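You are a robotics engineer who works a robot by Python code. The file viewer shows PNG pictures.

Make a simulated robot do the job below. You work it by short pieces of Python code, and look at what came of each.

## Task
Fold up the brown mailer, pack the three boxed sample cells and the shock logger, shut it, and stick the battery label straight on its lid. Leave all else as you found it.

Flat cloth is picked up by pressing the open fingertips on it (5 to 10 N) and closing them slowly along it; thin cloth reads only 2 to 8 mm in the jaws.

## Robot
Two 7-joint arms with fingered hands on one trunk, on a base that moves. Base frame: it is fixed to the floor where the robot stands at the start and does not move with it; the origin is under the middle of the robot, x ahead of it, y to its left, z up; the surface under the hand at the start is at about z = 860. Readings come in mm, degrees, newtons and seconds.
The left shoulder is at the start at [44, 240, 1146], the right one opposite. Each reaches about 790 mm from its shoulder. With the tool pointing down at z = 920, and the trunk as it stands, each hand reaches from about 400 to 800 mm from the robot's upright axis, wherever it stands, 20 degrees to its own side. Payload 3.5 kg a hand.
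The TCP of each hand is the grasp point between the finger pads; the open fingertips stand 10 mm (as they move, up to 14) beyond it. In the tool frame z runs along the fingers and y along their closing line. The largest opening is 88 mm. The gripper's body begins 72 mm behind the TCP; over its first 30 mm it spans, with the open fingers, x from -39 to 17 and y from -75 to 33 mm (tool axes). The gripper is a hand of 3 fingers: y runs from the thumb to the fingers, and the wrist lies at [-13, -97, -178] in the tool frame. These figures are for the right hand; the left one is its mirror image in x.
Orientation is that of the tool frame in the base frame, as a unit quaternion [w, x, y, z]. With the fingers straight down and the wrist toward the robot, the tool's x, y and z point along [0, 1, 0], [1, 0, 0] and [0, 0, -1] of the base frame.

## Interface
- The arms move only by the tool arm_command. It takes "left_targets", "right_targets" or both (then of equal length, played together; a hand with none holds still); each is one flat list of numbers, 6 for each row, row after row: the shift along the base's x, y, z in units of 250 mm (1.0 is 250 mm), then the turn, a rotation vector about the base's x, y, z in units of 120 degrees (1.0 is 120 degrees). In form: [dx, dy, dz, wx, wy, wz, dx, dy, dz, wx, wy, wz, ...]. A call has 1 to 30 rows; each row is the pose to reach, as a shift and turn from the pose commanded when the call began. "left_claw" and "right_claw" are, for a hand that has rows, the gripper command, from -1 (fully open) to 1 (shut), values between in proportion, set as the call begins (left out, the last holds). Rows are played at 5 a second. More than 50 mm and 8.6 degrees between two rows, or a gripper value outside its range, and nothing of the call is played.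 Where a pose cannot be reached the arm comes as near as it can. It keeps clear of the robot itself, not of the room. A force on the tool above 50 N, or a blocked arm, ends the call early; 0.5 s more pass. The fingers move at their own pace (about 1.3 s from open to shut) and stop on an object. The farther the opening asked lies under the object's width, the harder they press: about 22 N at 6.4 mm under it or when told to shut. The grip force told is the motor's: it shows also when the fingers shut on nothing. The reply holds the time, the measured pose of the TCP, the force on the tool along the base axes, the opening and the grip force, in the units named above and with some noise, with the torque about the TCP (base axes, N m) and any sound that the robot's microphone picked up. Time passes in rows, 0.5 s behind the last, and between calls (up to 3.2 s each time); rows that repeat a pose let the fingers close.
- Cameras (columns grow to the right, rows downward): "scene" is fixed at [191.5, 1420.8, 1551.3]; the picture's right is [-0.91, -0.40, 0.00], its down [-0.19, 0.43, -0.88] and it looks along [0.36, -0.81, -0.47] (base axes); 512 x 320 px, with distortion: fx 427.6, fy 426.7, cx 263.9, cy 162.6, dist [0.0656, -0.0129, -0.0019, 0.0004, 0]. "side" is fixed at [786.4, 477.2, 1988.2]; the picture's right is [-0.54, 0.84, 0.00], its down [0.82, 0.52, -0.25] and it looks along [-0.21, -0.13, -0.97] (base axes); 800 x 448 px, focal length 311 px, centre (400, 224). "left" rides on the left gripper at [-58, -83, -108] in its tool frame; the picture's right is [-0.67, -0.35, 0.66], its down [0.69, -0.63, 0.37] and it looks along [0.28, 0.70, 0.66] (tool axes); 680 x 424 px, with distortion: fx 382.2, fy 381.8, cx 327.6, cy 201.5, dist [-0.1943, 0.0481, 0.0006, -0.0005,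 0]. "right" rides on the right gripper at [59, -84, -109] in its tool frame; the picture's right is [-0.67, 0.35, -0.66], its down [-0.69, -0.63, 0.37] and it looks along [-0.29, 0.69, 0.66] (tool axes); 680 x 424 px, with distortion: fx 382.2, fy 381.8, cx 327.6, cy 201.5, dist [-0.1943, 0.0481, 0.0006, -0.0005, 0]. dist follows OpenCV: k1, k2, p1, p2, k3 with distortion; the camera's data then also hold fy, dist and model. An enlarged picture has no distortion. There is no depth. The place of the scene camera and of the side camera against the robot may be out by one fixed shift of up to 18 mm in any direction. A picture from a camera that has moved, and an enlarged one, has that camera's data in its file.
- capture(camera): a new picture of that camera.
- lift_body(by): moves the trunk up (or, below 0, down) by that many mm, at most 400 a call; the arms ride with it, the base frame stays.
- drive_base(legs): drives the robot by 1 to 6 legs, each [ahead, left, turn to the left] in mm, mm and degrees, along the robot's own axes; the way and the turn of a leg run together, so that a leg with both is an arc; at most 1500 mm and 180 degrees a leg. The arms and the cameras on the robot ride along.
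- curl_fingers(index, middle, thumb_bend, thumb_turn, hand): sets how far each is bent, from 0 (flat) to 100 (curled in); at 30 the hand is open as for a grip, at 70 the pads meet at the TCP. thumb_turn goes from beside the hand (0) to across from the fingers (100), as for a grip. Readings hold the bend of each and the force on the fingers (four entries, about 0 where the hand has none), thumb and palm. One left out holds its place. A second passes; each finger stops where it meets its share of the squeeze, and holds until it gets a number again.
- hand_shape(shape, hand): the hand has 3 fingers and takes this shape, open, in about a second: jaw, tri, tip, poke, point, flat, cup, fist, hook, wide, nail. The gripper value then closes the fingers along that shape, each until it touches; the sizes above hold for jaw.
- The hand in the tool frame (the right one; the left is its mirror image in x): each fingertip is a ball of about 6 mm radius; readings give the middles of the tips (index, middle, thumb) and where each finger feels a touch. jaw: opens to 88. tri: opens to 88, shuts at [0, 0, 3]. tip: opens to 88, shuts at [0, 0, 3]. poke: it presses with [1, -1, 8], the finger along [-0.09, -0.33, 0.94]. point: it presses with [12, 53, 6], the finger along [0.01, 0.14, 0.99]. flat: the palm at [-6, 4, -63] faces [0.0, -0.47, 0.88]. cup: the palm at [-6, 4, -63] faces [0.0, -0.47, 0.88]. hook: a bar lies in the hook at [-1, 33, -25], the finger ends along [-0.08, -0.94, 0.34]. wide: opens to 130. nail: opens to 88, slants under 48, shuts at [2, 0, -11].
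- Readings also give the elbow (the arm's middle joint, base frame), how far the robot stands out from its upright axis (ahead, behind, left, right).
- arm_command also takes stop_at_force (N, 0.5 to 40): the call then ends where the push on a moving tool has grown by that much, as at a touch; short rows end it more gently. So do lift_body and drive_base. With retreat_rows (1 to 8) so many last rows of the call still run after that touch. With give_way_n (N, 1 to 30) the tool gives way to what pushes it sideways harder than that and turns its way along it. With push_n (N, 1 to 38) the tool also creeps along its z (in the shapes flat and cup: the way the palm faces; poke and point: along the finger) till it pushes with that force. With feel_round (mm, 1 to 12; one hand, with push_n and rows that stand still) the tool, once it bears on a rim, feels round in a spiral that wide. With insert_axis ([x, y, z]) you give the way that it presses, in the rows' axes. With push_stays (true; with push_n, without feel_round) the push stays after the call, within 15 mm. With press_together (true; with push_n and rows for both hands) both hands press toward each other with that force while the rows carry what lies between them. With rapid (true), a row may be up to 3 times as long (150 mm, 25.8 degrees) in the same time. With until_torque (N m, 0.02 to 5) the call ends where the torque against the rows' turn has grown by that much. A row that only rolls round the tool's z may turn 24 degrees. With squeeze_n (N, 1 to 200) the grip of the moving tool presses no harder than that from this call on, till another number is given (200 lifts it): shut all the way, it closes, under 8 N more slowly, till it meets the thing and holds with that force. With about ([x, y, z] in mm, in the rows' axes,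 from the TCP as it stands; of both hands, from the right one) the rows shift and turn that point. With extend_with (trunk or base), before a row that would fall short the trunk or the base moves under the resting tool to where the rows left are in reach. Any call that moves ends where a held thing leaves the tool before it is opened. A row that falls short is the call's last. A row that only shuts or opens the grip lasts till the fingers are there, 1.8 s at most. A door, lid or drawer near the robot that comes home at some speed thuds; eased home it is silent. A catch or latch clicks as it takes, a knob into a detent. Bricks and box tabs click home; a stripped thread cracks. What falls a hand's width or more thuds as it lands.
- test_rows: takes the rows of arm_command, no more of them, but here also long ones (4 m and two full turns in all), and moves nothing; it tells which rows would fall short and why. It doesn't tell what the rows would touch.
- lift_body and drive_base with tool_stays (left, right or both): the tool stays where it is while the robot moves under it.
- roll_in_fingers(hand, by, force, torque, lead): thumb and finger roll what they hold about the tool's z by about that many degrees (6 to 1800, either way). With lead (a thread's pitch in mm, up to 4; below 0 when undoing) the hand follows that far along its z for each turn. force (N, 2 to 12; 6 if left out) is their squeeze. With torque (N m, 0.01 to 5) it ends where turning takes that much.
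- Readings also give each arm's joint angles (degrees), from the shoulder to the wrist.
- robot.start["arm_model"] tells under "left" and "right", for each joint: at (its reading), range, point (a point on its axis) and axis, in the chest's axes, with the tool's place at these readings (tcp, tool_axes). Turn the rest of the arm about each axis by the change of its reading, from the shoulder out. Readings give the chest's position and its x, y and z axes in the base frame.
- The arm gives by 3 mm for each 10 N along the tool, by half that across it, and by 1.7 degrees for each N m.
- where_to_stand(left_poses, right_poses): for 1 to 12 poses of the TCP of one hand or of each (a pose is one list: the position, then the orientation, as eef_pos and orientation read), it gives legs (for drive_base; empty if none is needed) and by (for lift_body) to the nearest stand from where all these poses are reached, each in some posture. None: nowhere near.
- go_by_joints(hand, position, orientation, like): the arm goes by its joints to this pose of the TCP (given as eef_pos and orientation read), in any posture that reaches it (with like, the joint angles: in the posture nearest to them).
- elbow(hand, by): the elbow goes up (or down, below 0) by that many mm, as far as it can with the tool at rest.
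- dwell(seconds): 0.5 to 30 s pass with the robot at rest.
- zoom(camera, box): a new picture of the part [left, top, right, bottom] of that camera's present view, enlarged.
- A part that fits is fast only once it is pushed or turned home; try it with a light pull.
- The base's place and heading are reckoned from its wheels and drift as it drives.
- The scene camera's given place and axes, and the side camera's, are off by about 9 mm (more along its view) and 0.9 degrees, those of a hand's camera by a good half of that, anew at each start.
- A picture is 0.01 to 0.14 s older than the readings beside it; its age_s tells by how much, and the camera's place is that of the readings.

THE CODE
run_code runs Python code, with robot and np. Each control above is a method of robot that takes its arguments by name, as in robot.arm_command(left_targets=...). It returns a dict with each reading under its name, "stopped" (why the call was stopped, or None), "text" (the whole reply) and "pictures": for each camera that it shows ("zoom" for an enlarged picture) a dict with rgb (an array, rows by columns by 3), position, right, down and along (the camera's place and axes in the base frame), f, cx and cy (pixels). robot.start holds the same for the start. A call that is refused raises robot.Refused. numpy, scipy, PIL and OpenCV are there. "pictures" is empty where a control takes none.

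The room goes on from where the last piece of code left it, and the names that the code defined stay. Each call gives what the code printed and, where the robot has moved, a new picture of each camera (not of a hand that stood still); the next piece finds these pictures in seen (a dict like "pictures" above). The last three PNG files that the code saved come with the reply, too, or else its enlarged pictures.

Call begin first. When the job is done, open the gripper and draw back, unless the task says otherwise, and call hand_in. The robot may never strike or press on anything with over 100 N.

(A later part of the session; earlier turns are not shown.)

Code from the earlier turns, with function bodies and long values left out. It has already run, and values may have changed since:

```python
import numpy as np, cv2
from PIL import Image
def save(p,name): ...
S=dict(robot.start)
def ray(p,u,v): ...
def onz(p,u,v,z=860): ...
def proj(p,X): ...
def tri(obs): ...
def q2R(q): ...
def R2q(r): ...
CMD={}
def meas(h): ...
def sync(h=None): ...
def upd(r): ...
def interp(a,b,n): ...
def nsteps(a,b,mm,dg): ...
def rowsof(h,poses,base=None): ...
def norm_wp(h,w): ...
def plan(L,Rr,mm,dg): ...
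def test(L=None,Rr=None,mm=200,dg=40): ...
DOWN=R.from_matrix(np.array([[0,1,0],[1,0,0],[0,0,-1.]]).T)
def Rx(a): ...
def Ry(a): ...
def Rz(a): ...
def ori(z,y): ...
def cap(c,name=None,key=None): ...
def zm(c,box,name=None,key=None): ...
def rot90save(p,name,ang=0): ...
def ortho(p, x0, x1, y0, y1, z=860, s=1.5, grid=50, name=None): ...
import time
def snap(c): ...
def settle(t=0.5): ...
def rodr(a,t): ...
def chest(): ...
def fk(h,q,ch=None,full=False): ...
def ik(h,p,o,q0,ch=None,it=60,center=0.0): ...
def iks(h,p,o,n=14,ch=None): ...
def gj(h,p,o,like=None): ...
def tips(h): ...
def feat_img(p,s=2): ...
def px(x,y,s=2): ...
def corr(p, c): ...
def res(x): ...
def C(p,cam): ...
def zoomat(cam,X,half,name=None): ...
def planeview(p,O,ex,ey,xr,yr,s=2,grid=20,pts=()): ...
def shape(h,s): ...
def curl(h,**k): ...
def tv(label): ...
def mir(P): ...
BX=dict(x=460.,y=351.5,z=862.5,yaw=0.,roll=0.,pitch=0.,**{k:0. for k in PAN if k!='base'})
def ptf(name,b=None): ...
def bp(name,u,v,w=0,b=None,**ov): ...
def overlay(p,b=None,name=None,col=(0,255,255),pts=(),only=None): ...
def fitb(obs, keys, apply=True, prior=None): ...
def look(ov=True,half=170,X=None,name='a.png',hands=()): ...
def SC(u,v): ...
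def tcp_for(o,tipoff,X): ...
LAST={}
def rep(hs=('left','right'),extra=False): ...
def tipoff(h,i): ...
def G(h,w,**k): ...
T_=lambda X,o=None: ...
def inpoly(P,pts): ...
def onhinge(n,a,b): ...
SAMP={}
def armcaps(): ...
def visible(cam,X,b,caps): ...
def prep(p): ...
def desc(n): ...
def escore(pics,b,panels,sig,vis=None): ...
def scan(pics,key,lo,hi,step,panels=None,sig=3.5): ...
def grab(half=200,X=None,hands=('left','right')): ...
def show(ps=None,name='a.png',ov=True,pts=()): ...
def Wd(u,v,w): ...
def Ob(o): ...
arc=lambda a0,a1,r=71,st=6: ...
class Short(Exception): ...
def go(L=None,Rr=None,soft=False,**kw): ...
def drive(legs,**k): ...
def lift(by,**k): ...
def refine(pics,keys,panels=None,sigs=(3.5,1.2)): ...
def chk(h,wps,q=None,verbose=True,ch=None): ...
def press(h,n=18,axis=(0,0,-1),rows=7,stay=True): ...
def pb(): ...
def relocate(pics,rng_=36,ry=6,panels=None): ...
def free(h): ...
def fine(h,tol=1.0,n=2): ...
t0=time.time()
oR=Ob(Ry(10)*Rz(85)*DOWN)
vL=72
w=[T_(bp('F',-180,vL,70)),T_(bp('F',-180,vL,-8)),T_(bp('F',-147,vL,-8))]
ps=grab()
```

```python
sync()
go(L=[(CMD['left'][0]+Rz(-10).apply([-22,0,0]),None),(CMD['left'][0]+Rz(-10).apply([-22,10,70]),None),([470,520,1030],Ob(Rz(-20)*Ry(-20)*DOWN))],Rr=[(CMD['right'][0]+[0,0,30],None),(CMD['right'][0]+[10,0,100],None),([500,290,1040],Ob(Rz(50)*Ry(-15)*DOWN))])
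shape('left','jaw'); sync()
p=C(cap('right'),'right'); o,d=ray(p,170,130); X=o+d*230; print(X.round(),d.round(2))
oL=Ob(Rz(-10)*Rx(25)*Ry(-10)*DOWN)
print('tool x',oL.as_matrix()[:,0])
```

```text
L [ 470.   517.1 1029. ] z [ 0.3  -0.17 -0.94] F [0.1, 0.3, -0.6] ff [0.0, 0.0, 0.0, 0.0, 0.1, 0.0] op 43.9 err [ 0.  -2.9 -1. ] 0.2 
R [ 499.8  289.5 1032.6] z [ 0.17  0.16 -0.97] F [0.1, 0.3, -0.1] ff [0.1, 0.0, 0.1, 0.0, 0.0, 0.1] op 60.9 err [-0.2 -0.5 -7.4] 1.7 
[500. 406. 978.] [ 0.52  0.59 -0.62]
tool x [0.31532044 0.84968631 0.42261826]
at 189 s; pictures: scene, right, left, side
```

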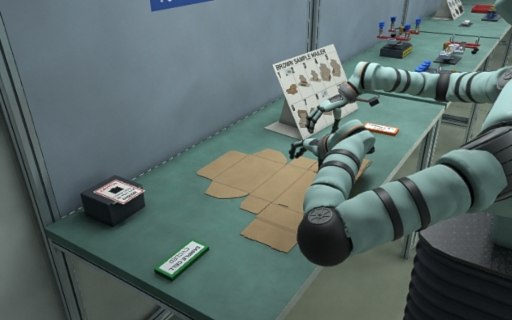

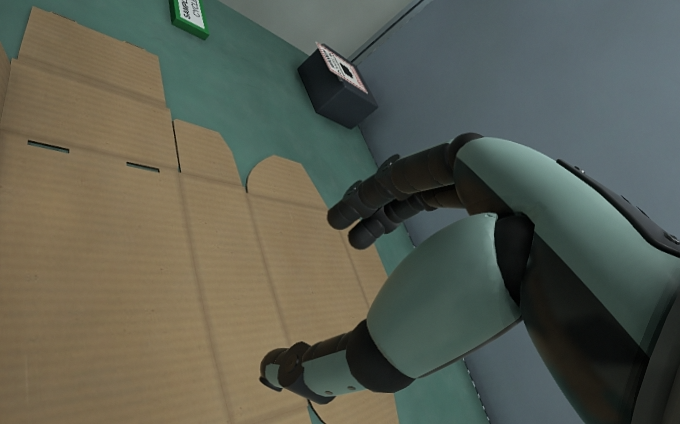

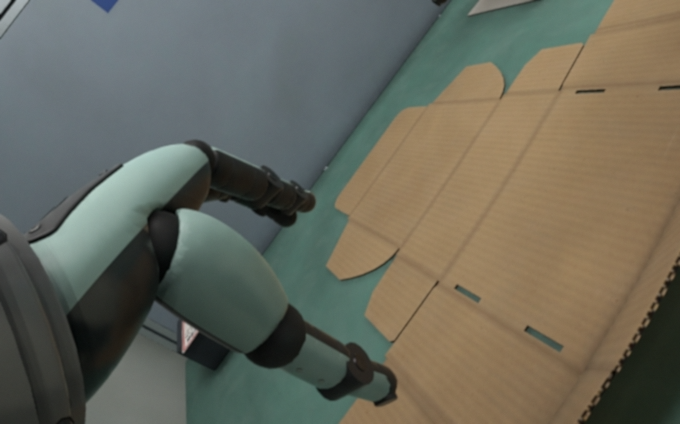

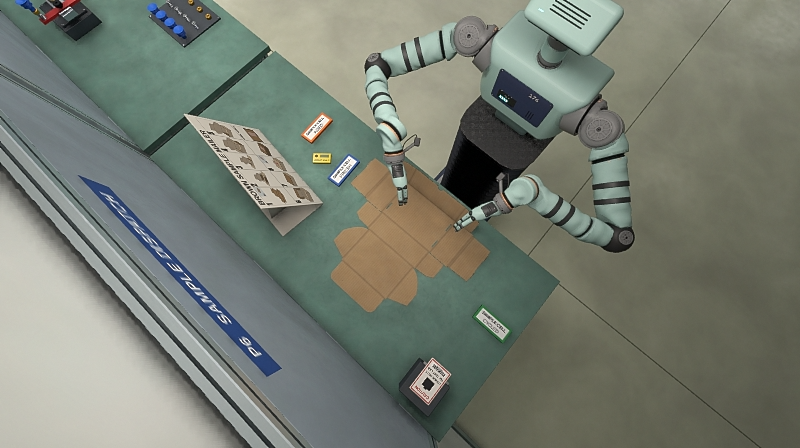

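```python
sync()
oL=Rz(-35)*Rx(-30)*DOWN
w=([515,440,975],oL); assert chk('left',w); go(L=w); settle()
def tv2(label,yr=(-75,75),zr=(-50,25)):
    p,o=meas('left'); M=o.as_matrix()
    z=zoomat('right',p-M[:,2]*10,55)
    im=planeview(z,p-M[:,0]*2,M[:,1],M[:,2],yr,zr,s=5,grid=10,pts=[t[1:] for t in S['left_fingertips']])
    cv2.putText(im,label,(300,30),0,0.6,(255,255,255),2); print(label,S['left_bend'],S['left_fingertips'],S['left_opening'])
    return im
ims=[tv2('jaw')]
shape('left','tip'); ims.append(tv2('tip'))
shape('left','nail'); go(L=(None,None),lc=-0.05,hold=6,quiet=True); ims.append(tv2('nail'))
go(L=(None,None),lc=0.6,hold=6,quiet=True); ims.append(tv2('nail.6'))
Image.fromarray(np.vstack([np.hstack(ims[:2]),np.hstack(ims[2:])])).save('a.png')
```

```text
chk left ok (15, 0, [52.0, 59.0, -48.0, 129.0, 58.0, -75.0, 82.0]) end [ 58.  49. -52.  99.  89. -57.  55.] elbow [ 349.  825. 1108.]
L [512.3 441.3 975.8] z [-0.28 -0.42 -0.86] F [-0.3, 0.3, -0.2] ff [0.1, 0.1, 0.0, 0.0, 0.1, 0.0] op 80.4 err [-2.7  1.3  0.8] 0.5 
jaw [31.0, 30.0, 36.0, 97.0] [[-5.5, 48.7, 3.3], [8.4, 50.0, 3.1], [-0.1, -50.1, 0.9]] 80.4
tip [33.0, 92.0, 36.0, 97.0] [[0.2, 46.0, 2.2], [8.3, -3.8, -37.9], [-0.1, -50.1, 0.9]] 77.7
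nail [56.0, 93.0, 38.0, 100.0] [[-0.6, 28.9, -11.1], [8.0, -3.0, -40.0], [-1.1, -28.8, -11.7]] 46.1
nail.6 [72.0, 93.0, 50.0, 100.0] [[-2.0, 14.7, -10.7], [8.0, -3.0, -40.0], [-1.0, -16.6, -10.7]] 17.8
at 201 s; pictures: scene, left, side, a.png
```

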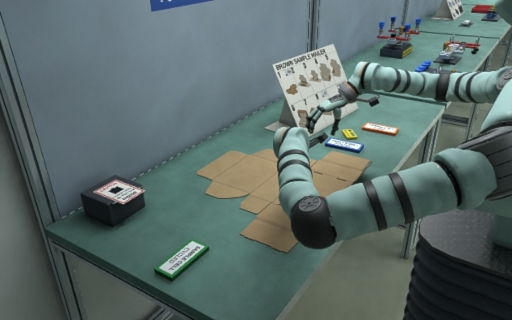

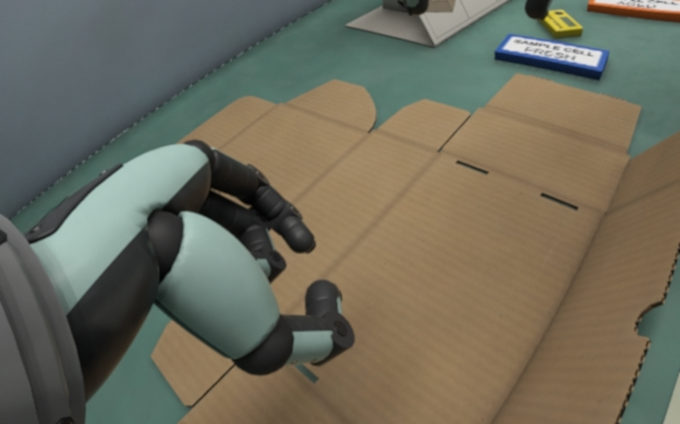

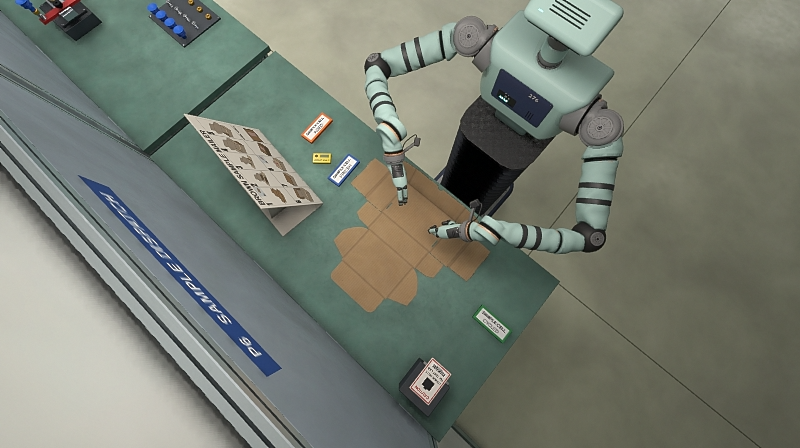

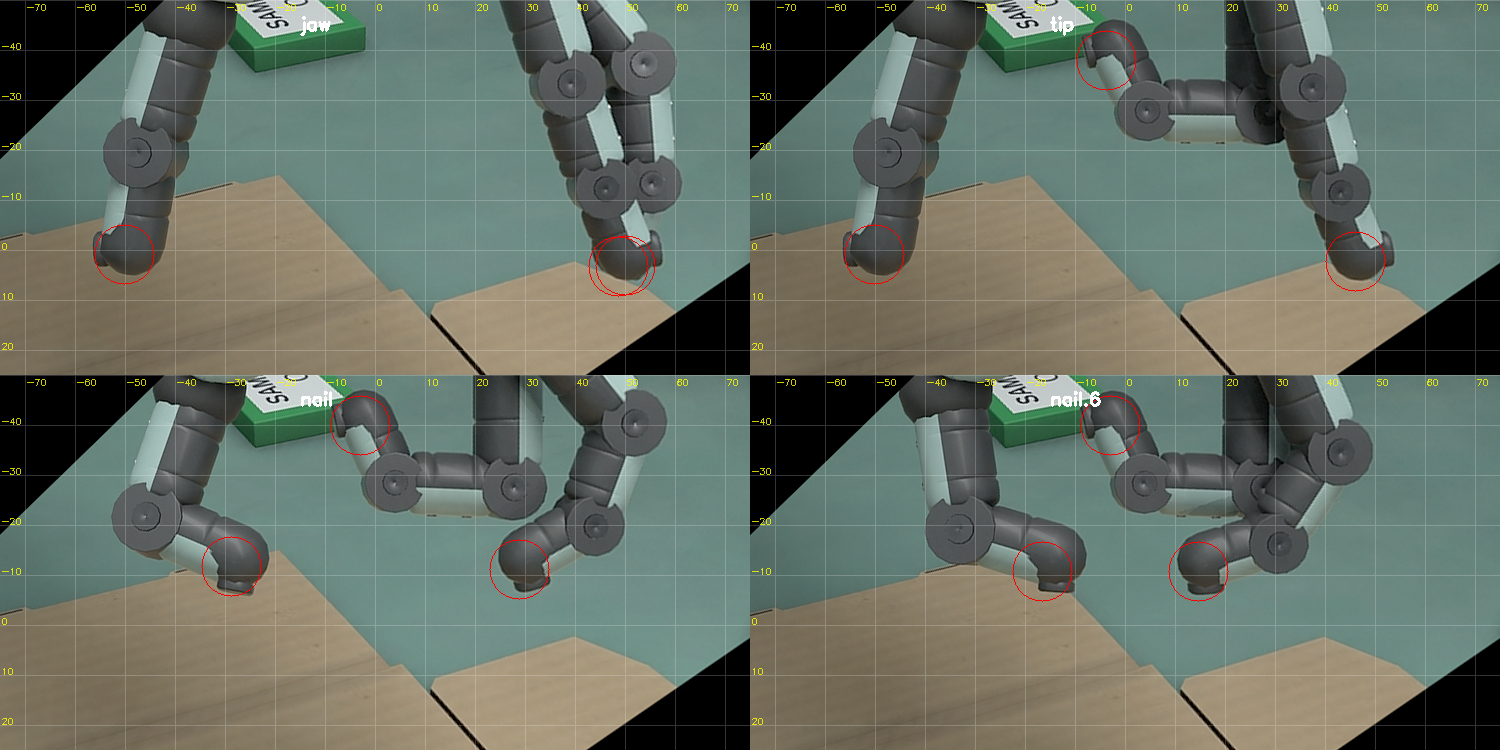

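```python
curl('left',index=95); sync(); print(S['left_fingertips']); th=tipoff('left',2)
oL=Ob(Rz(-85)*DOWN)
T_=lambda X,o=None:(tcp_for(o or oL,th,X),o or oL)
w=[T_(Wd(0,300,70)),T_(Wd(0,300,10))]
assert chk('left',w)
go(L=w[:1])
oR=Ob(Rz(50)*DOWN)
go(Rr=[(Wd(10,0,60),oR)]); sync('right'); go(Rr=[(Wd(10,0,12),oR)],mm=10,hold=2); press('right',15,rows=10)
sync('left'); go(L=w[1:],mm=12); fine('left'); rep(['left'],True)
press('left',3,rows=8,stay=False); rep(['left'],True)
dv=Rz(BX['yaw']).apply([0,1,0])
p0=CMD['left'][0].copy()
for k in range(4):
    go(L=(CMD['left'][0]-dv*4.5,None),mm=1.5,hold=3,push_n=3,insert_axis=[0,0,-1]); print(tips('left')[2].round(1),(Rz(-BX['yaw']).apply(tips('left')[2]-Wd(0,0,0))).round(1),LAST.get('left_touch'))
zoomat('left',tips('left')[2],35,'a.png')
```

```text
[[-4.1, -9.3, -32.1], [8.0, -3.0, -40.0], [-1.7, -16.0, -10.7]]
chk left ok (37, 0, [49.0, 53.0, -37.0, 76.0, 127.0, -92.0, -39.0]) end [ 45.  47. -35.  70. 121. -89. -46.] elbow [ 316.  844. 1065.]
L [560.1 634.6 924.3] z [ 0. -0. -1.] F [0.1, 0.8, 0.2] ff [0.1, 0.1, 0.0, 0.0, 0.0, 0.1] op 15.5 err [ 3. -1.  1.] 0.2 
R [512.3 356.  919. ] z [ 0.   -0.01 -1.  ] F [0.4, -0.3, 0.2] ff [0.0, 0.1, 0.1, 0.0, 0.0, 0.0] op 60.9 err [-0.5  1.2 -5. ] 0.4 
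R [514.  351.4 879. ] z [-0.  0. -1.] F [0.24, 0.05, 0.03] ff [0.0, 0.0, 0.1, 0.1, 0.0, 0.0] op 60.9 err [ 1.2 -3.4  3. ] 0.3 
R [514.1 353.1 872.9] z [ 0.    0.01 -1.  ] F [0.11, -0.69, 12.6] ff [0.2, 10.4, 0.0, 0.0, 4.1, 0.0] op 58.9 err [0. 0. 0.] 0.0 
L [559.2 634.4 862. ] z [ 0. -0. -1.] F [-0.5, -0.2, 0.5] ff [0.1, 0.0, 0.0, 0.0, 0.0, 0.1] op 15.5 err [ 2.1 -1.2 -1.3] 0.2 
L [556.5 635.5 864.4] z [ 0. -0. -1.] F [0.08, -0.11, -0.2] ff [0.0, 0.0, 0.0, 0.1, 0.0, 0.0] op 15.5 err [-0.6 -0.1  1.1] 0.3 
L [556.5 635.5 864.4] z [ 0. -0. -1.] F [0.08, -0.11, -0.2] ff [0.0, 0.0, 0.0, 0.1, 0.0, 0.0] op 15.5 err [-0.6 -0.1  1.1] 0.3 
   g 0.0 bend [95.0, 93.0, 50.0, 100.0] tips [[553.7, 645.8, 905.3], [564.8, 637.7, 904.4], [557.4, 651.6, 875.6]] J [47.2, 49.8, -40.4, 70.2, 123.9, -85.7, -47.7] touch None
L [556.8 636.6 855.6] z [ 0. -0. -1.] F [0.12, -0.12, -0.02] ff [0.0, 0.1, 0.1, 0.0, 1.1, 0.0] op 15.0 err [0. 0. 0.] 0.0 
L [556.8 636.6 855.6] z [ 0. -0. -1.] F [0.12, -0.12, -0.02] ff [0.0, 0.1, 0.1, 0.0, 1.1, 0.0] op 15.0 err [0. 0. 0.] 0.0 
   g 0.2 bend [95.0, 93.0, 50.0, 100.0] tips [[554.0, 646.9, 896.5], [565.1, 638.8, 895.6], [557.7, 652.7, 866.8]] J [46.8, 49.0, -40.3, 69.0, 123.3, -85.2, -48.9] touch [None, None, [-0.3, -13.6, -4.7]]
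L [555.1 632.  855.3] z [ 0.  0. -1.] F [0.29, 1.07, 2.75] ff [0.0, 0.0, 0.0, 0.0, 2.9, 0.0] op 14.9 err [0. 0. 0.] 0.0 
[555.5 648.1 866.5] [ -0.8 296.2   2.5] [None, None, [-0.6, -12.9, -5.3]]
L [554.6 627.9 855. ] z [ 0.  0. -1.] F [0.62, 2.23, 3.09] ff [0.0, 0.0, 0.0, 0.0, 4.4, 0.0] op 15.0 err [0. 0. 0.] 0.0 
[554.8 644.  866.2] [ -0.7 292.    2.2] [None, None, [0.0, -11.4, -6.2]]
L [554.9 625.3 856.4] z [ 0. -0. -1.] F [1.28, 7.55, 4.11] ff [0.1, 0.1, 0.0, 0.0, 7.9, 0.1] op 16.7 err [0. 0. 0.] 0.0 
[554.3 642.2 866.5] [ -0.9 290.2   2.5] [None, None, [-1.3, -13.3, -6.2]]
L [554.3 621.  857.4] z [ 0.  0. -1.] F [0.95, 8.75, 3.85] ff [0.0, 0.1, 0.0, 0.0, 10.7, 0.0] op 17.1 err [0. 0. 0.] 0.0 
[554.4 639.2 866.7] [-2.000e-01  2.873e+02  2.700e+00] [None, None, [-1.0, -13.4, -5.1]]
at 223 s; pictures: scene, right, left, side, a.png
```

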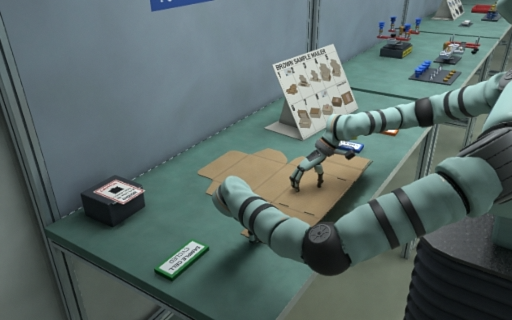

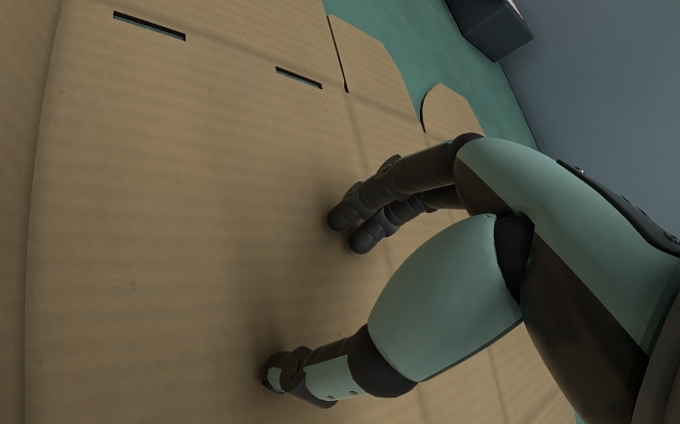

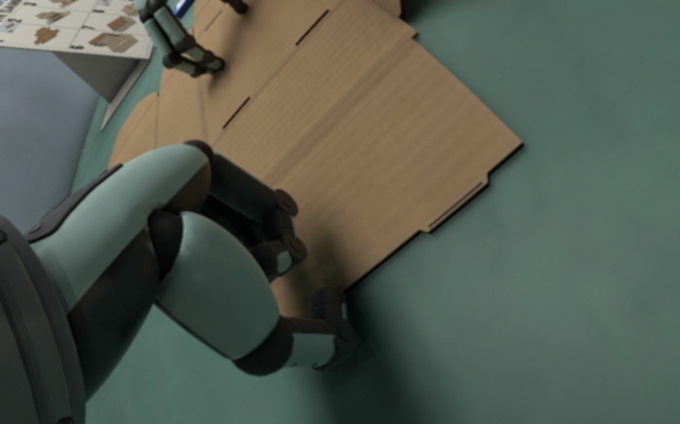

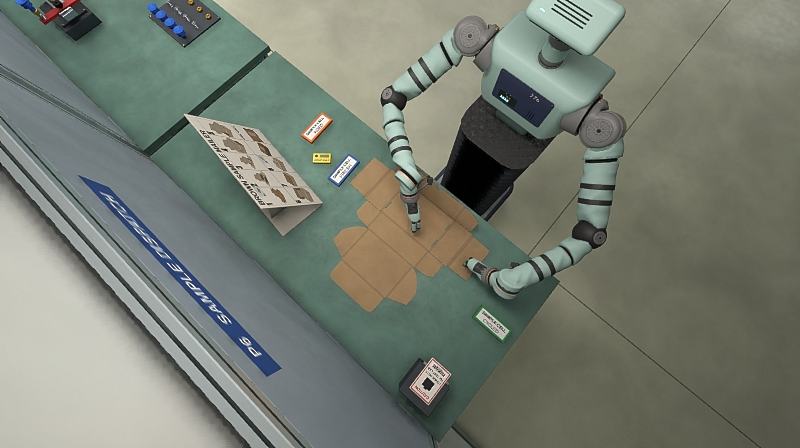

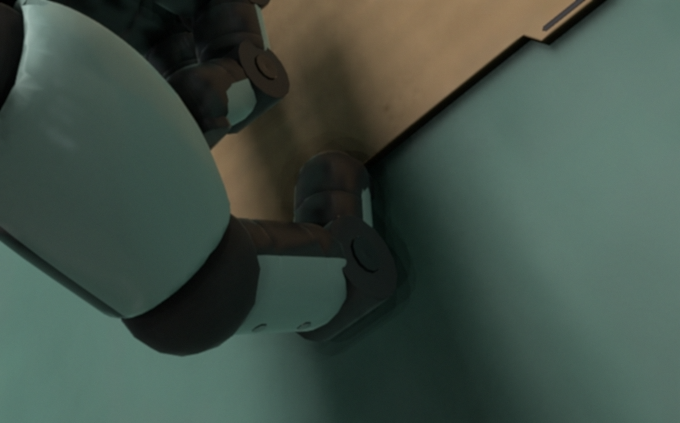

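```python
def Bc(X): return (Rz(-BX['yaw']).apply(np.array(X)-Wd(0,0,0))).round(1)
for k in range(4):
    go(L=(CMD['left'][0]+[0,0,5]+dv*(0.8 if k<2 else -0.3),None),mm=1.5,hold=3); print(Bc(tips('left')[2]),LAST.get('left_touch'))
zoomat('left',tips('left')[2],60,'a.png')
```

```text
L [554.1 620.9 861.7] z [ 0.  0. -1.] F [1.62, 5.69, -0.02] ff [0.0, 0.0, 0.0, 0.0, 6.1, 0.0] op 17.7 err [-0.3 -0.9 -0.7] 0.0 
[-1.000e-01  2.868e+02  7.200e+00] [None, None, [1.0, -13.8, -3.4]]
L [552.6 621.6 865.1] z [ 0.  0. -1.] F [1.81, 5.29, 0.07] ff [0.0, 0.0, 0.1, 0.0, 5.8, 0.0] op 17.3 err [-2.  -1.  -2.3] 0.1 
[ -1.7 287.2  10.7] [None, None, [1.3, -13.4, -3.6]]
L [553.2 620.2 871.5] z [ 0.  0. -1.] F [0.96, 4.41, -0.15] ff [0.1, 0.1, 0.0, 0.0, 4.7, 0.0] op 17.2 err [-1.3 -2.1 -0.9] 0.1 
[ -0.9 285.9  17.1] [None, None, [1.8, -14.3, -2.9]]
L [553.4 620.6 875.6] z [ 0.  0. -1.] F [1.71, 2.84, -0.31] ff [0.0, 0.0, 0.0, 0.0, 3.2, 0.1] op 16.5 err [-1.1 -1.4 -1.8] 0.2 
[-2.000e-01  2.853e+02  2.190e+01] [None, None, [1.7, -13.0, -2.6]]
at 229 s; pictures: scene, left, side, a.png
```

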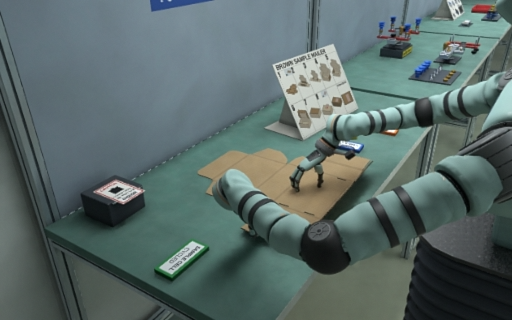

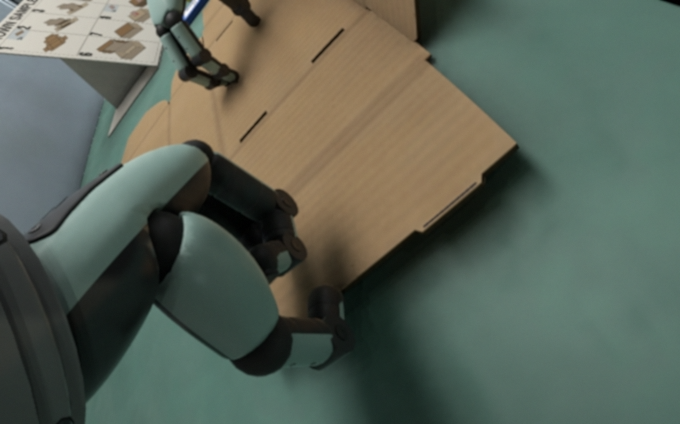

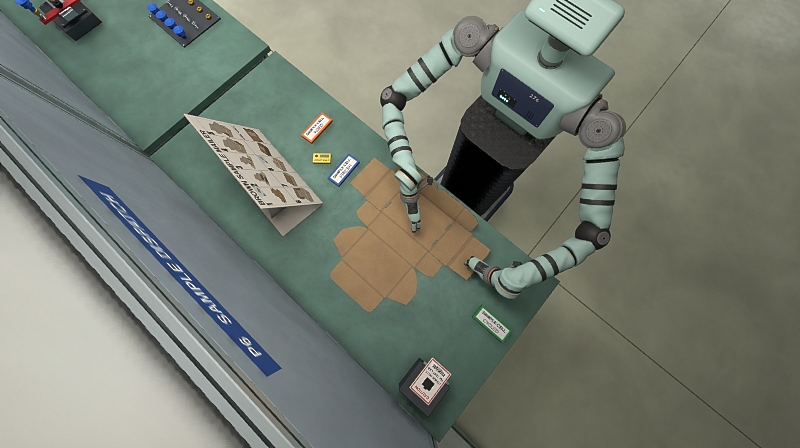

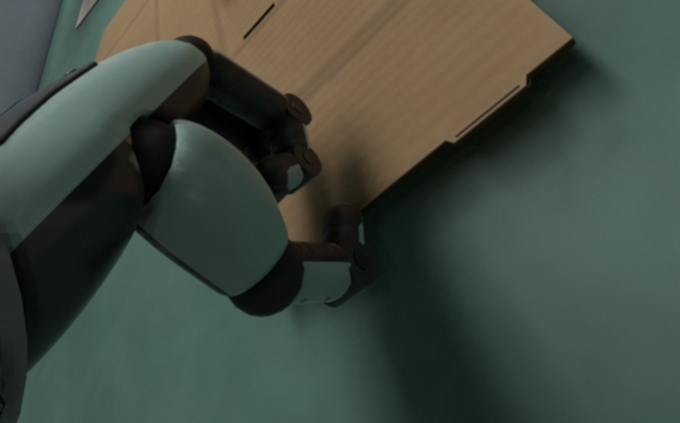

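```python
ims=[]
for k in range(5):
    go(L=(CMD['left'][0]+dv*1.0,None),mm=1.5,hold=4); print(Bc(tips('left')[2]),LAST.get('left_touch'))
    ims.append(cv2.resize(zoomat('left',tips('left')[2],45)['rgb'],(453,283)))
ims.append(ims[-1]*0)
Image.fromarray((255*(np.vstack([np.hstack(ims[:3]),np.hstack(ims[3:])])/255.)**0.6).astype(np.uint8)).save('a.png')
```

```text
L [552.  621.8 876.4] z [ 0.  0. -1.] F [0.52, 1.75, -0.13] ff [0.1, 0.0, 0.1, 0.0, 1.9, 0.0] op 16.1 err [-2.7 -1.2 -1. ] 0.0 
[ -2.2 286.4  23.1] [None, None, [2.2, -13.5, -4.2]]
L [554.  619.9 876.1] z [ 0.  0. -1.] F [0.26, -0.07, -0.27] ff [0.0, 0.0, 0.1, 0.0, 0.1, 0.0] op 15.2 err [-0.8 -4.1 -1.3] 0.0 
[  0.4 283.8  23.5] None
L [553.  621.9 877. ] z [ 0.  0. -1.] F [0.01, 0.17, 0.08] ff [0.0, 0.0, 0.0, 0.0, 0.1, 0.0] op 15.2 err [-2.  -3.  -0.4] 0.0 
[ -0.9 285.6  24.4] None
L [552.4 622.5 876. ] z [ 0.  0. -1.] F [-0.14, 0.09, -0.05] ff [0.1, 0.1, 0.1, 0.1, 0.0, 0.1] op 15.2 err [-2.8 -3.4 -1.4] 0.0 
[ -1.6 286.1  23.4] None
L [554.5 624.4 876.5] z [ 0.  0. -1.] F [-0.24, 0.21, -0.18] ff [0.1, 0.0, 0.0, 0.0, 0.0, 0.1] op 15.2 err [-0.9 -2.5 -0.9] 0.0 
[1.000e-01 2.883e+02 2.390e+01] None
at 235 s; pictures: scene, left, side, a.png
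```

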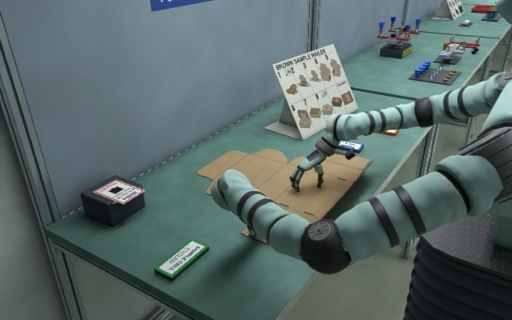

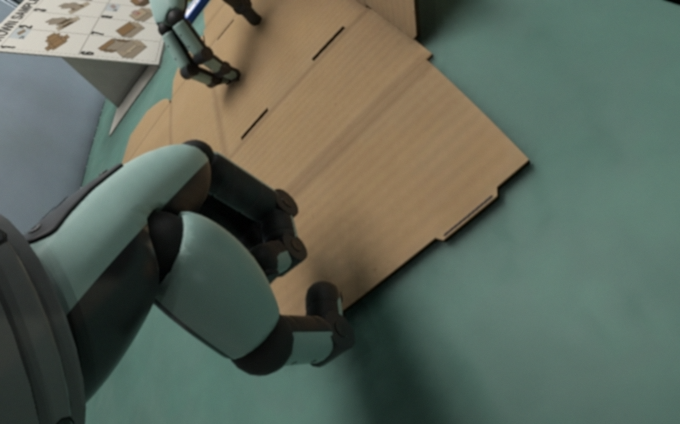

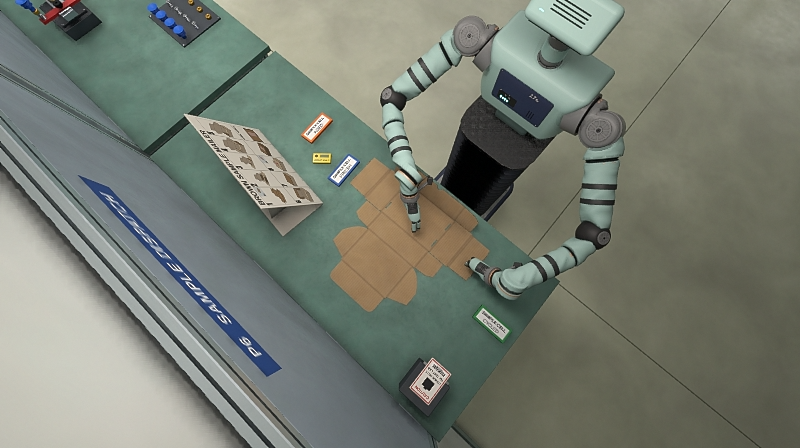

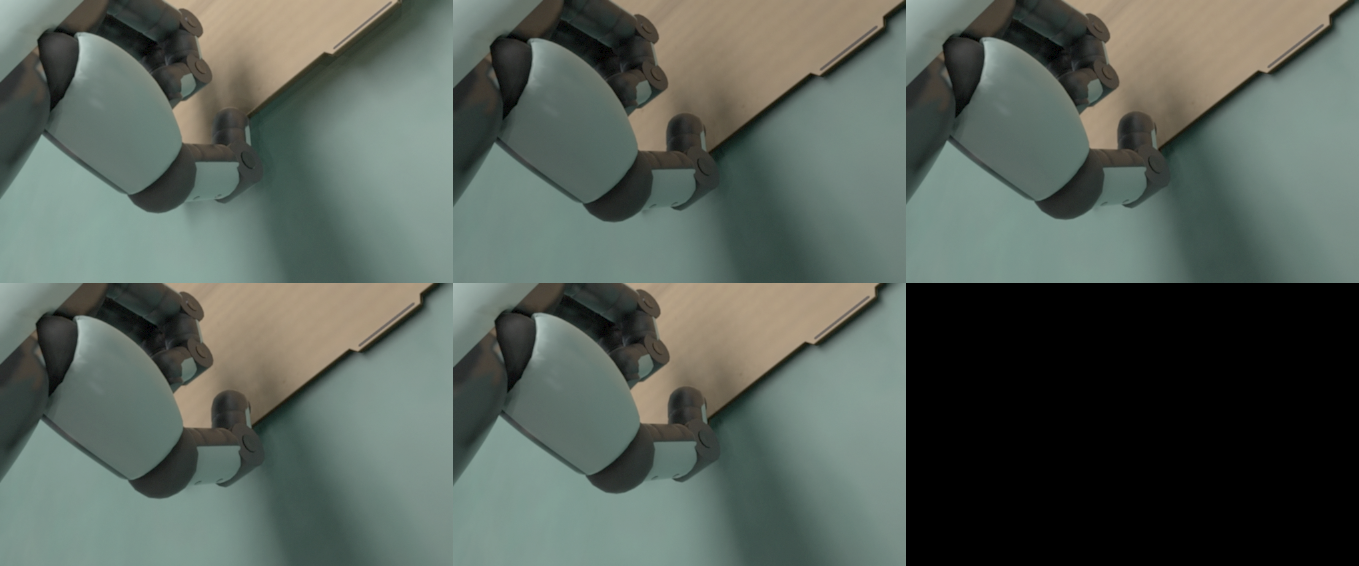

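```python
sync()
go(L=[(CMD['left'][0]+dv*15+[0,0,30],None),(CMD['left'][0]+dv*15+[-30,0,140],None)],Rr=[(CMD['right'][0]+[0,0,30],None),(CMD['right'][0]+[-20,-60,140],None)])
shape('left','jaw'); shape('right','hook'); curl('right',index=95,middle=95); sync(); print(S['right_fingertips'],S['right_bend'])
ps=grab(half=240); relocate(ps[:2],12,3); refine(ps,['x','y','yaw','F']); pb(); show()
def chs(dx=0,dy=0):
    c,Cm=chest(); return c+Rz(S['robot x, y, heading'][2]).apply([dx,dy,0]),Cm
FT=np.array([2,46,-2.])   # left finger contact point in tool frame
def oLid(psi,yw=0): return Ob(Ry(-psi)*Rz(yw)*ori([0,-1,0],[0,0,-1]))
def Lpose(u,v,w,psi,yw=0): o=oLid(psi,yw); return (tcp_for(o,FT,Wd(u,v,w)),o)
for dx in (0,40,70):
  print('dx',dx); ch=chs(dx)
  for nm,(p,o) in dict(start=Lpose(209,130,115,55),start2=Lpose(209,130,115,50,20),mid=Lpose(76,130,180,90),end=Lpose(-50,130,112,100)).items():
    print('  ',nm,[(q.round().tolist(),round(mg)) for q,mg,e in iks('left',p,o,8,ch)][:2])
  for yw in (30,50):
    o=Ob(Rz(yw)*DOWN); p=tcp_for(o,[0,16,-22],Wd(-157,-70,8))
    print('   fist',yw,[(q.round().tolist(),round(mg)) for q,mg,e in iks('right',p,o,5,ch)][:2])
print(S['chest position'],Bc(S['chest position']))
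```

```text
L [ 527.7  636.2 1016.6] z [ 0.  0. -1.] F [0.1, 0.1, -0.1] ff [0.1, 0.0, 0.0, 0.1, 0.0, 0.0] op 15.2 err [ 0.5 -3.   0.1] 0.1 
R [ 490.8  294.4 1003. ] z [-0.  0. -1.] F [-0.3, -0.2, 0.6] ff [0.0, 0.0, 0.1, 0.0, 0.0, 0.1] op 59.0 err [-4.   2.4 -9. ] 0.3 
[[4.9, 0.8, -27.9], [-8.4, 0.9, -23.3], [40.8, 41.1, -34.9]] [84.0, 82.0, 73.0, 13.0]
{'x': 495.0, 'y': 355.5, 'z': 862.5, 'yaw': -9.1, 'F': 57.3}
dx 0
   start [([56.0, 26.0, -20.0, 49.0, 114.0, -60.0, 68.0], 47), ([87.0, 40.0, -115.0, 49.0, -128.0, -43.0, 13.0], 32)]
   start2 [([48.0, 25.0, -21.0, 59.0, 114.0, -41.0, 75.0], 48), ([79.0, 43.0, -101.0, 59.0, -113.0, -33.0, -2.0], 46)]
   mid [([28.0, 39.0, -23.0, 99.0, 112.0, -27.0, 39.0], 45), ([46.0, 59.0, -57.0, 100.0, 37.0, 13.0, 113.0], 44)]
   end [([0.0, 26.0, -14.0, 111.0, 121.0, -37.0, 8.0], 33), ([11.0, 49.0, -37.0, 111.0, 1.0, 17.0, 113.0], 33)]
   fist 30 [([18.0, 43.0, -46.0, 133.0, 45.0, -88.0, 62.0], 11)]
   fist 50 [([26.0, 53.0, -49.0, 130.0, 56.0, -70.0, 39.0], 14), ([37.0, 59.0, -63.0, 130.0, -162.0, 62.0, -165.0], 2)]
dx 40
   start [([49.0, 35.0, -29.0, 67.0, 115.0, -50.0, 75.0], 49), ([51.0, 38.0, -35.0, 67.0, -84.0, 46.0, -132.0], 40)]
   start2 [([42.0, 33.0, -28.0, 74.0, -85.0, 32.0, -114.0], 56), ([43.0, 34.0, -30.0, 74.0, 113.0, -31.0, 81.0], 51)]
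   mid [([18.0, 25.0, -8.0, 108.0, 97.0, -45.0, 53.0], 36), ([24.0, 46.0, -27.0, 108.0, 109.0, -18.0, 42.0], 36)]
   end [([-7.0, 27.0, -15.0, 117.0, 121.0, -35.0, 6.0], 27), ([3.0, 49.0, -34.0, 118.0, -6.0, 16.0, 117.0], 26)]
   fist 30 [([-8.0, 14.0, -26.0, 138.0, 39.0, -101.0, 31.0], 6)]
   fist 50 [([8.0, 41.0, -36.0, 136.0, 56.0, -84.0, 31.0], 8)]
dx 70
   start [([46.0, 41.0, -35.0, 78.0, 114.0, -43.0, 79.0], 50), ([41.0, 32.0, -20.0, 77.0, -105.0, 55.0, -126.0], 46)]
   start2 [([42.0, 42.0, -40.0, 84.0, -75.0, 20.0, -108.0], 60), ([67.0, 55.0, -85.0, 84.0, -108.0, -19.0, -29.0], 56)]
   mid [([14.0, 31.0, -11.0, 114.0, 95.0, -39.0, 55.0], 30), ([20.0, 49.0, -28.0, 115.0, -85.0, 15.0, -140.0], 29)]
   end [([-12.0, 27.0, -15.0, 122.0, 121.0, -35.0, 4.0], 22), ([-1.0, 50.0, -35.0, 122.0, 1.0, 16.0, 108.0], 22)]
   fist 30 [([-23.0, -8.0, -20.0, 142.0, 33.0, -101.0, 5.0], 2)]
   fist 50 [([-12.0, 12.0, -19.0, 140.0, 57.0, -105.0, 9.0], 4)]
[0.2, 473.8, 1202.5] [-507.3   38.4  338.5]
at 242 s; pictures: scene, right, left, side, a.png
```

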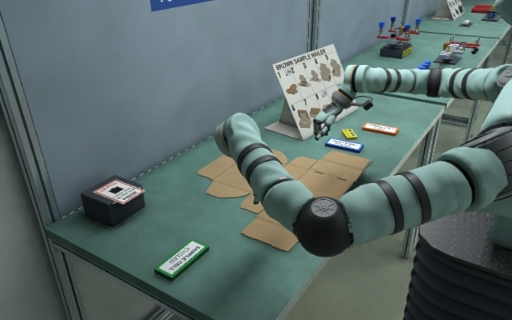

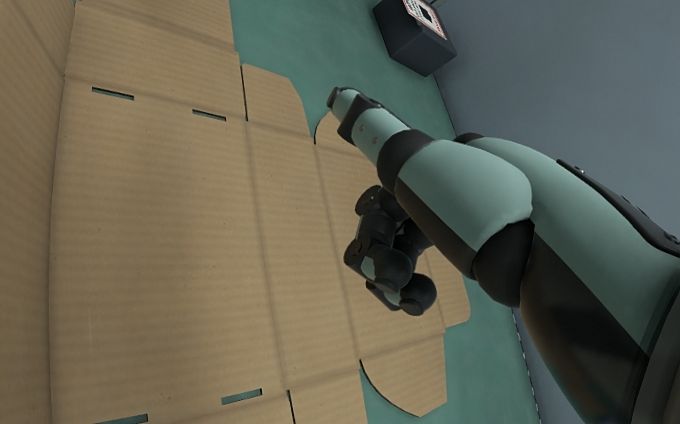

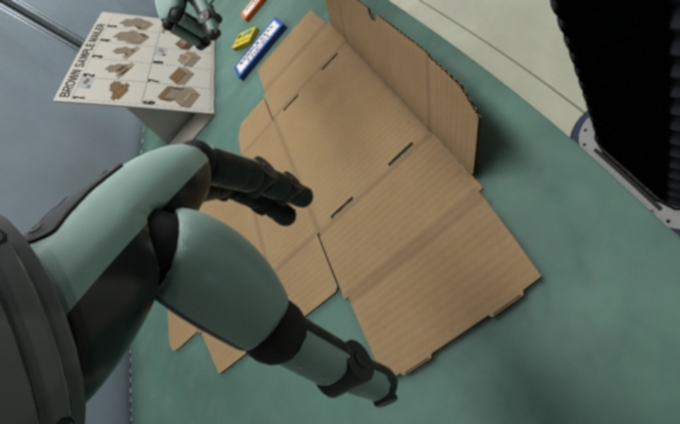

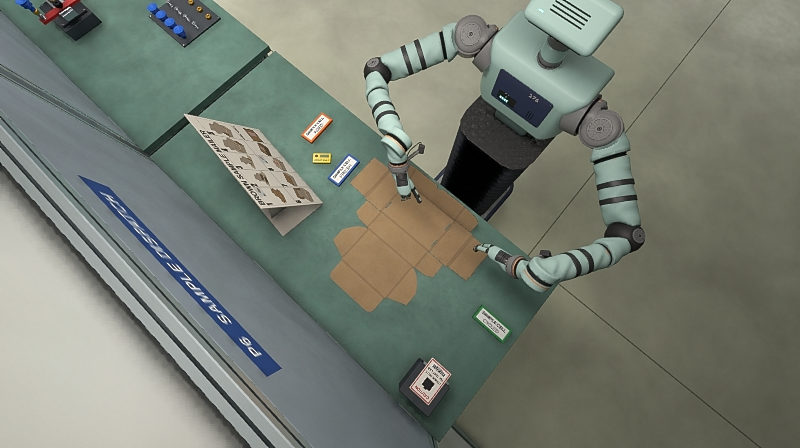

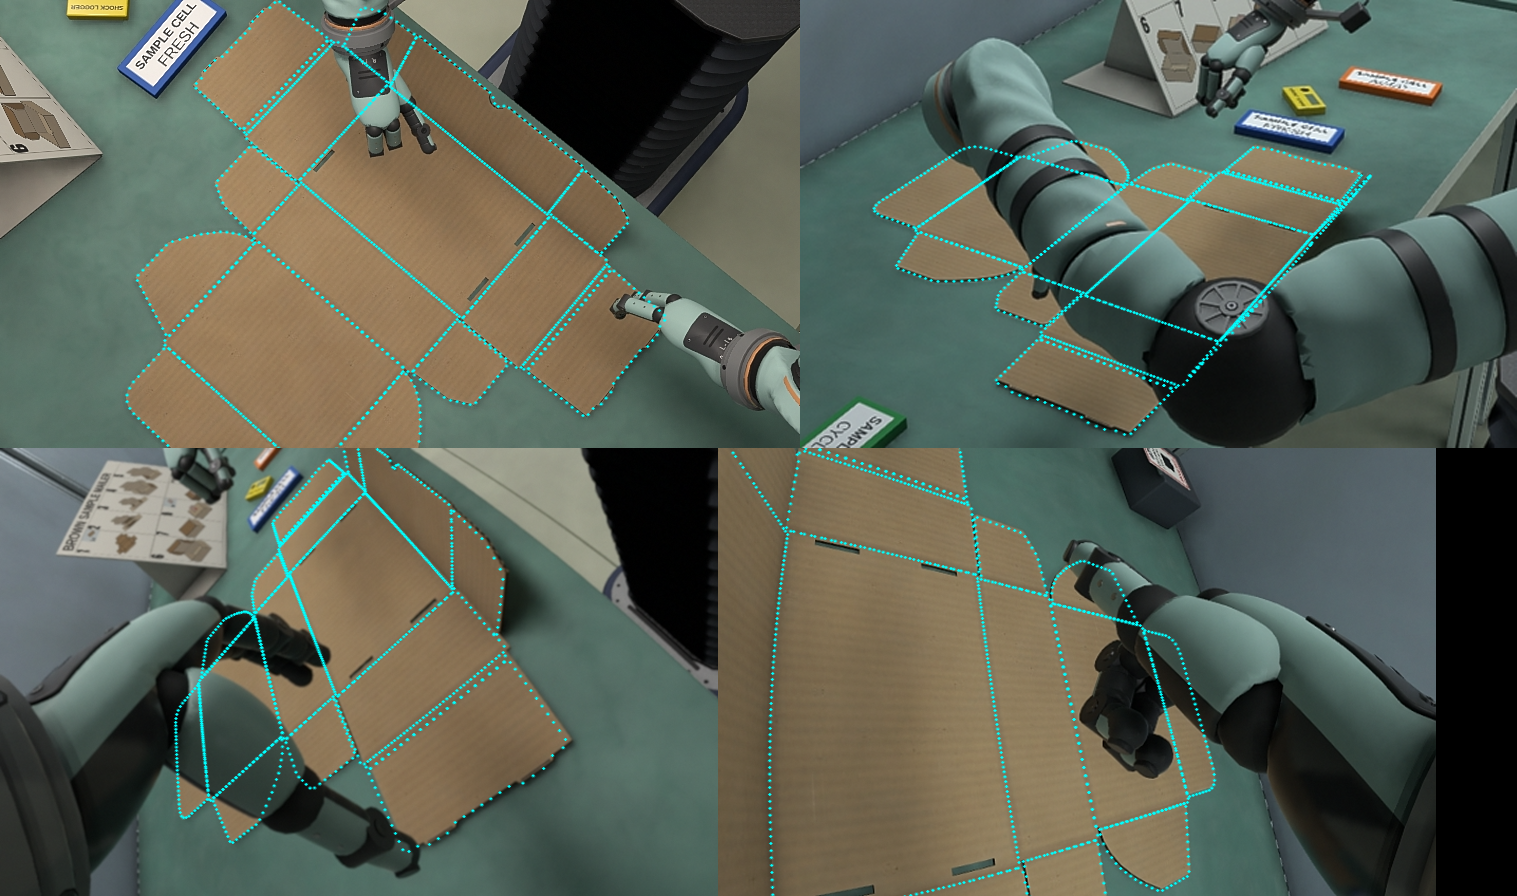

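```python
settle(1); sync(); print(S['right_fingertips'],S['right_bend'])
w=[Lpose(150,260,190,60),Lpose(205,230,120,55)]
assert chk('left',w+[Lpose(205,130,110,55)])
go(L=w)
oR=Ob(Rz(35)*DOWN); KN=np.array([-2,16,-21.])
Rp=lambda X:(tcp_for(oR,KN,X),oR)
edge=lambda a,dz=0:Rp(bp('F',-157,-55,0,F=a)+[0,0,dz])
w=[edge(57,50),edge(57,8)]
assert chk('right',w+[edge(30),edge(5)])
go(Rr=w[:1]); go(Rr=w[1:],mm=12); fine('right')
for a in (50,40,30):
    go(Rr=edge(a),mm=4,hold=4)
ps=grab(); show(ov=False)
```

```text
[[4.0, -9.4, -41.1], [-8.5, -9.5, -41.6], [40.8, 41.1, -34.9]] [95.0, 95.0, 73.0, 13.0]
chk left ok (21, 0, [54.0, 52.0, -25.0, 68.0, 143.0, -104.0, 1.0]) end [ 54.  21.  -9.  50. 104. -66.  70.] elbow [ 347.  718. 1041.]
L [ 696.8  554.8 1012.8] z [-0.16 -0.99  0.  ] F [-0.1, -0.1, -0.4] ff [0.0, 0.0, 0.0, 0.0, 0.1, 0.1] op 79.6 err [-0.6  0.9  0.8] 0.4 
chk right ok (7, 0, [50.0, 55.0, -53.0, 137.0, 69.0, -91.0, 77.0]) end [ 27.  46. -54. 132.  45. -84.  65.] elbow [  94.   18. 1001.]
R [355.9 313.2 961.5] z [ 0. -0. -1.] F [0.0, 0.0, -0.2] ff [0.0, 0.0, 0.0, 0.0, 0.0, 0.1] op 48.8 err [ 3.5 -1.9  2.1] 0.2 
R [355.7 312.7 919.2] z [ 0. -0. -1.] F [-0.8, 0.3, -0.2] ff [0.0, 0.0, 0.0, 0.0, 0.0, 0.1] op 48.8 err [ 3.3 -2.4  1.8] 0.2 
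R [353.  312.8 918.1] z [ 0. -0. -1.] F [0.1, 0.22, 0.1] ff [0.0, 0.1, 0.1, 0.0, 0.1, 0.0] op 48.8 err [ 0.6 -2.3  0.7] 0.2 
R [345.6 315.8 905.3] z [ 0. -0. -1.] F [-0.51, -0.12, 1.62] ff [0.0, 0.5, 0.0, 0.0, 0.0, 0.0] op 48.9 err [ 1.1 -0.5  1.8] 0.2 
R [336.6 316.1 896.6] z [ 0. -0. -1.] F [-0.26, -0.12, 1.8] ff [0.0, 0.7, 0.0, 0.0, 0.0, 0.0] op 48.8 err [ 1.9 -1.8  3. ] 0.2 
R [327.7 317.3 883.4] z [ 0. -0. -1.] F [-0.17, 0.02, 1.38] ff [0.0, 1.6, 0.0, 0.0, 0.0, 0.0] op 48.8 err [ 1.  -1.9  1.4] 0.2
at 264 s; pictures: scene, right, left, side, a.png
```

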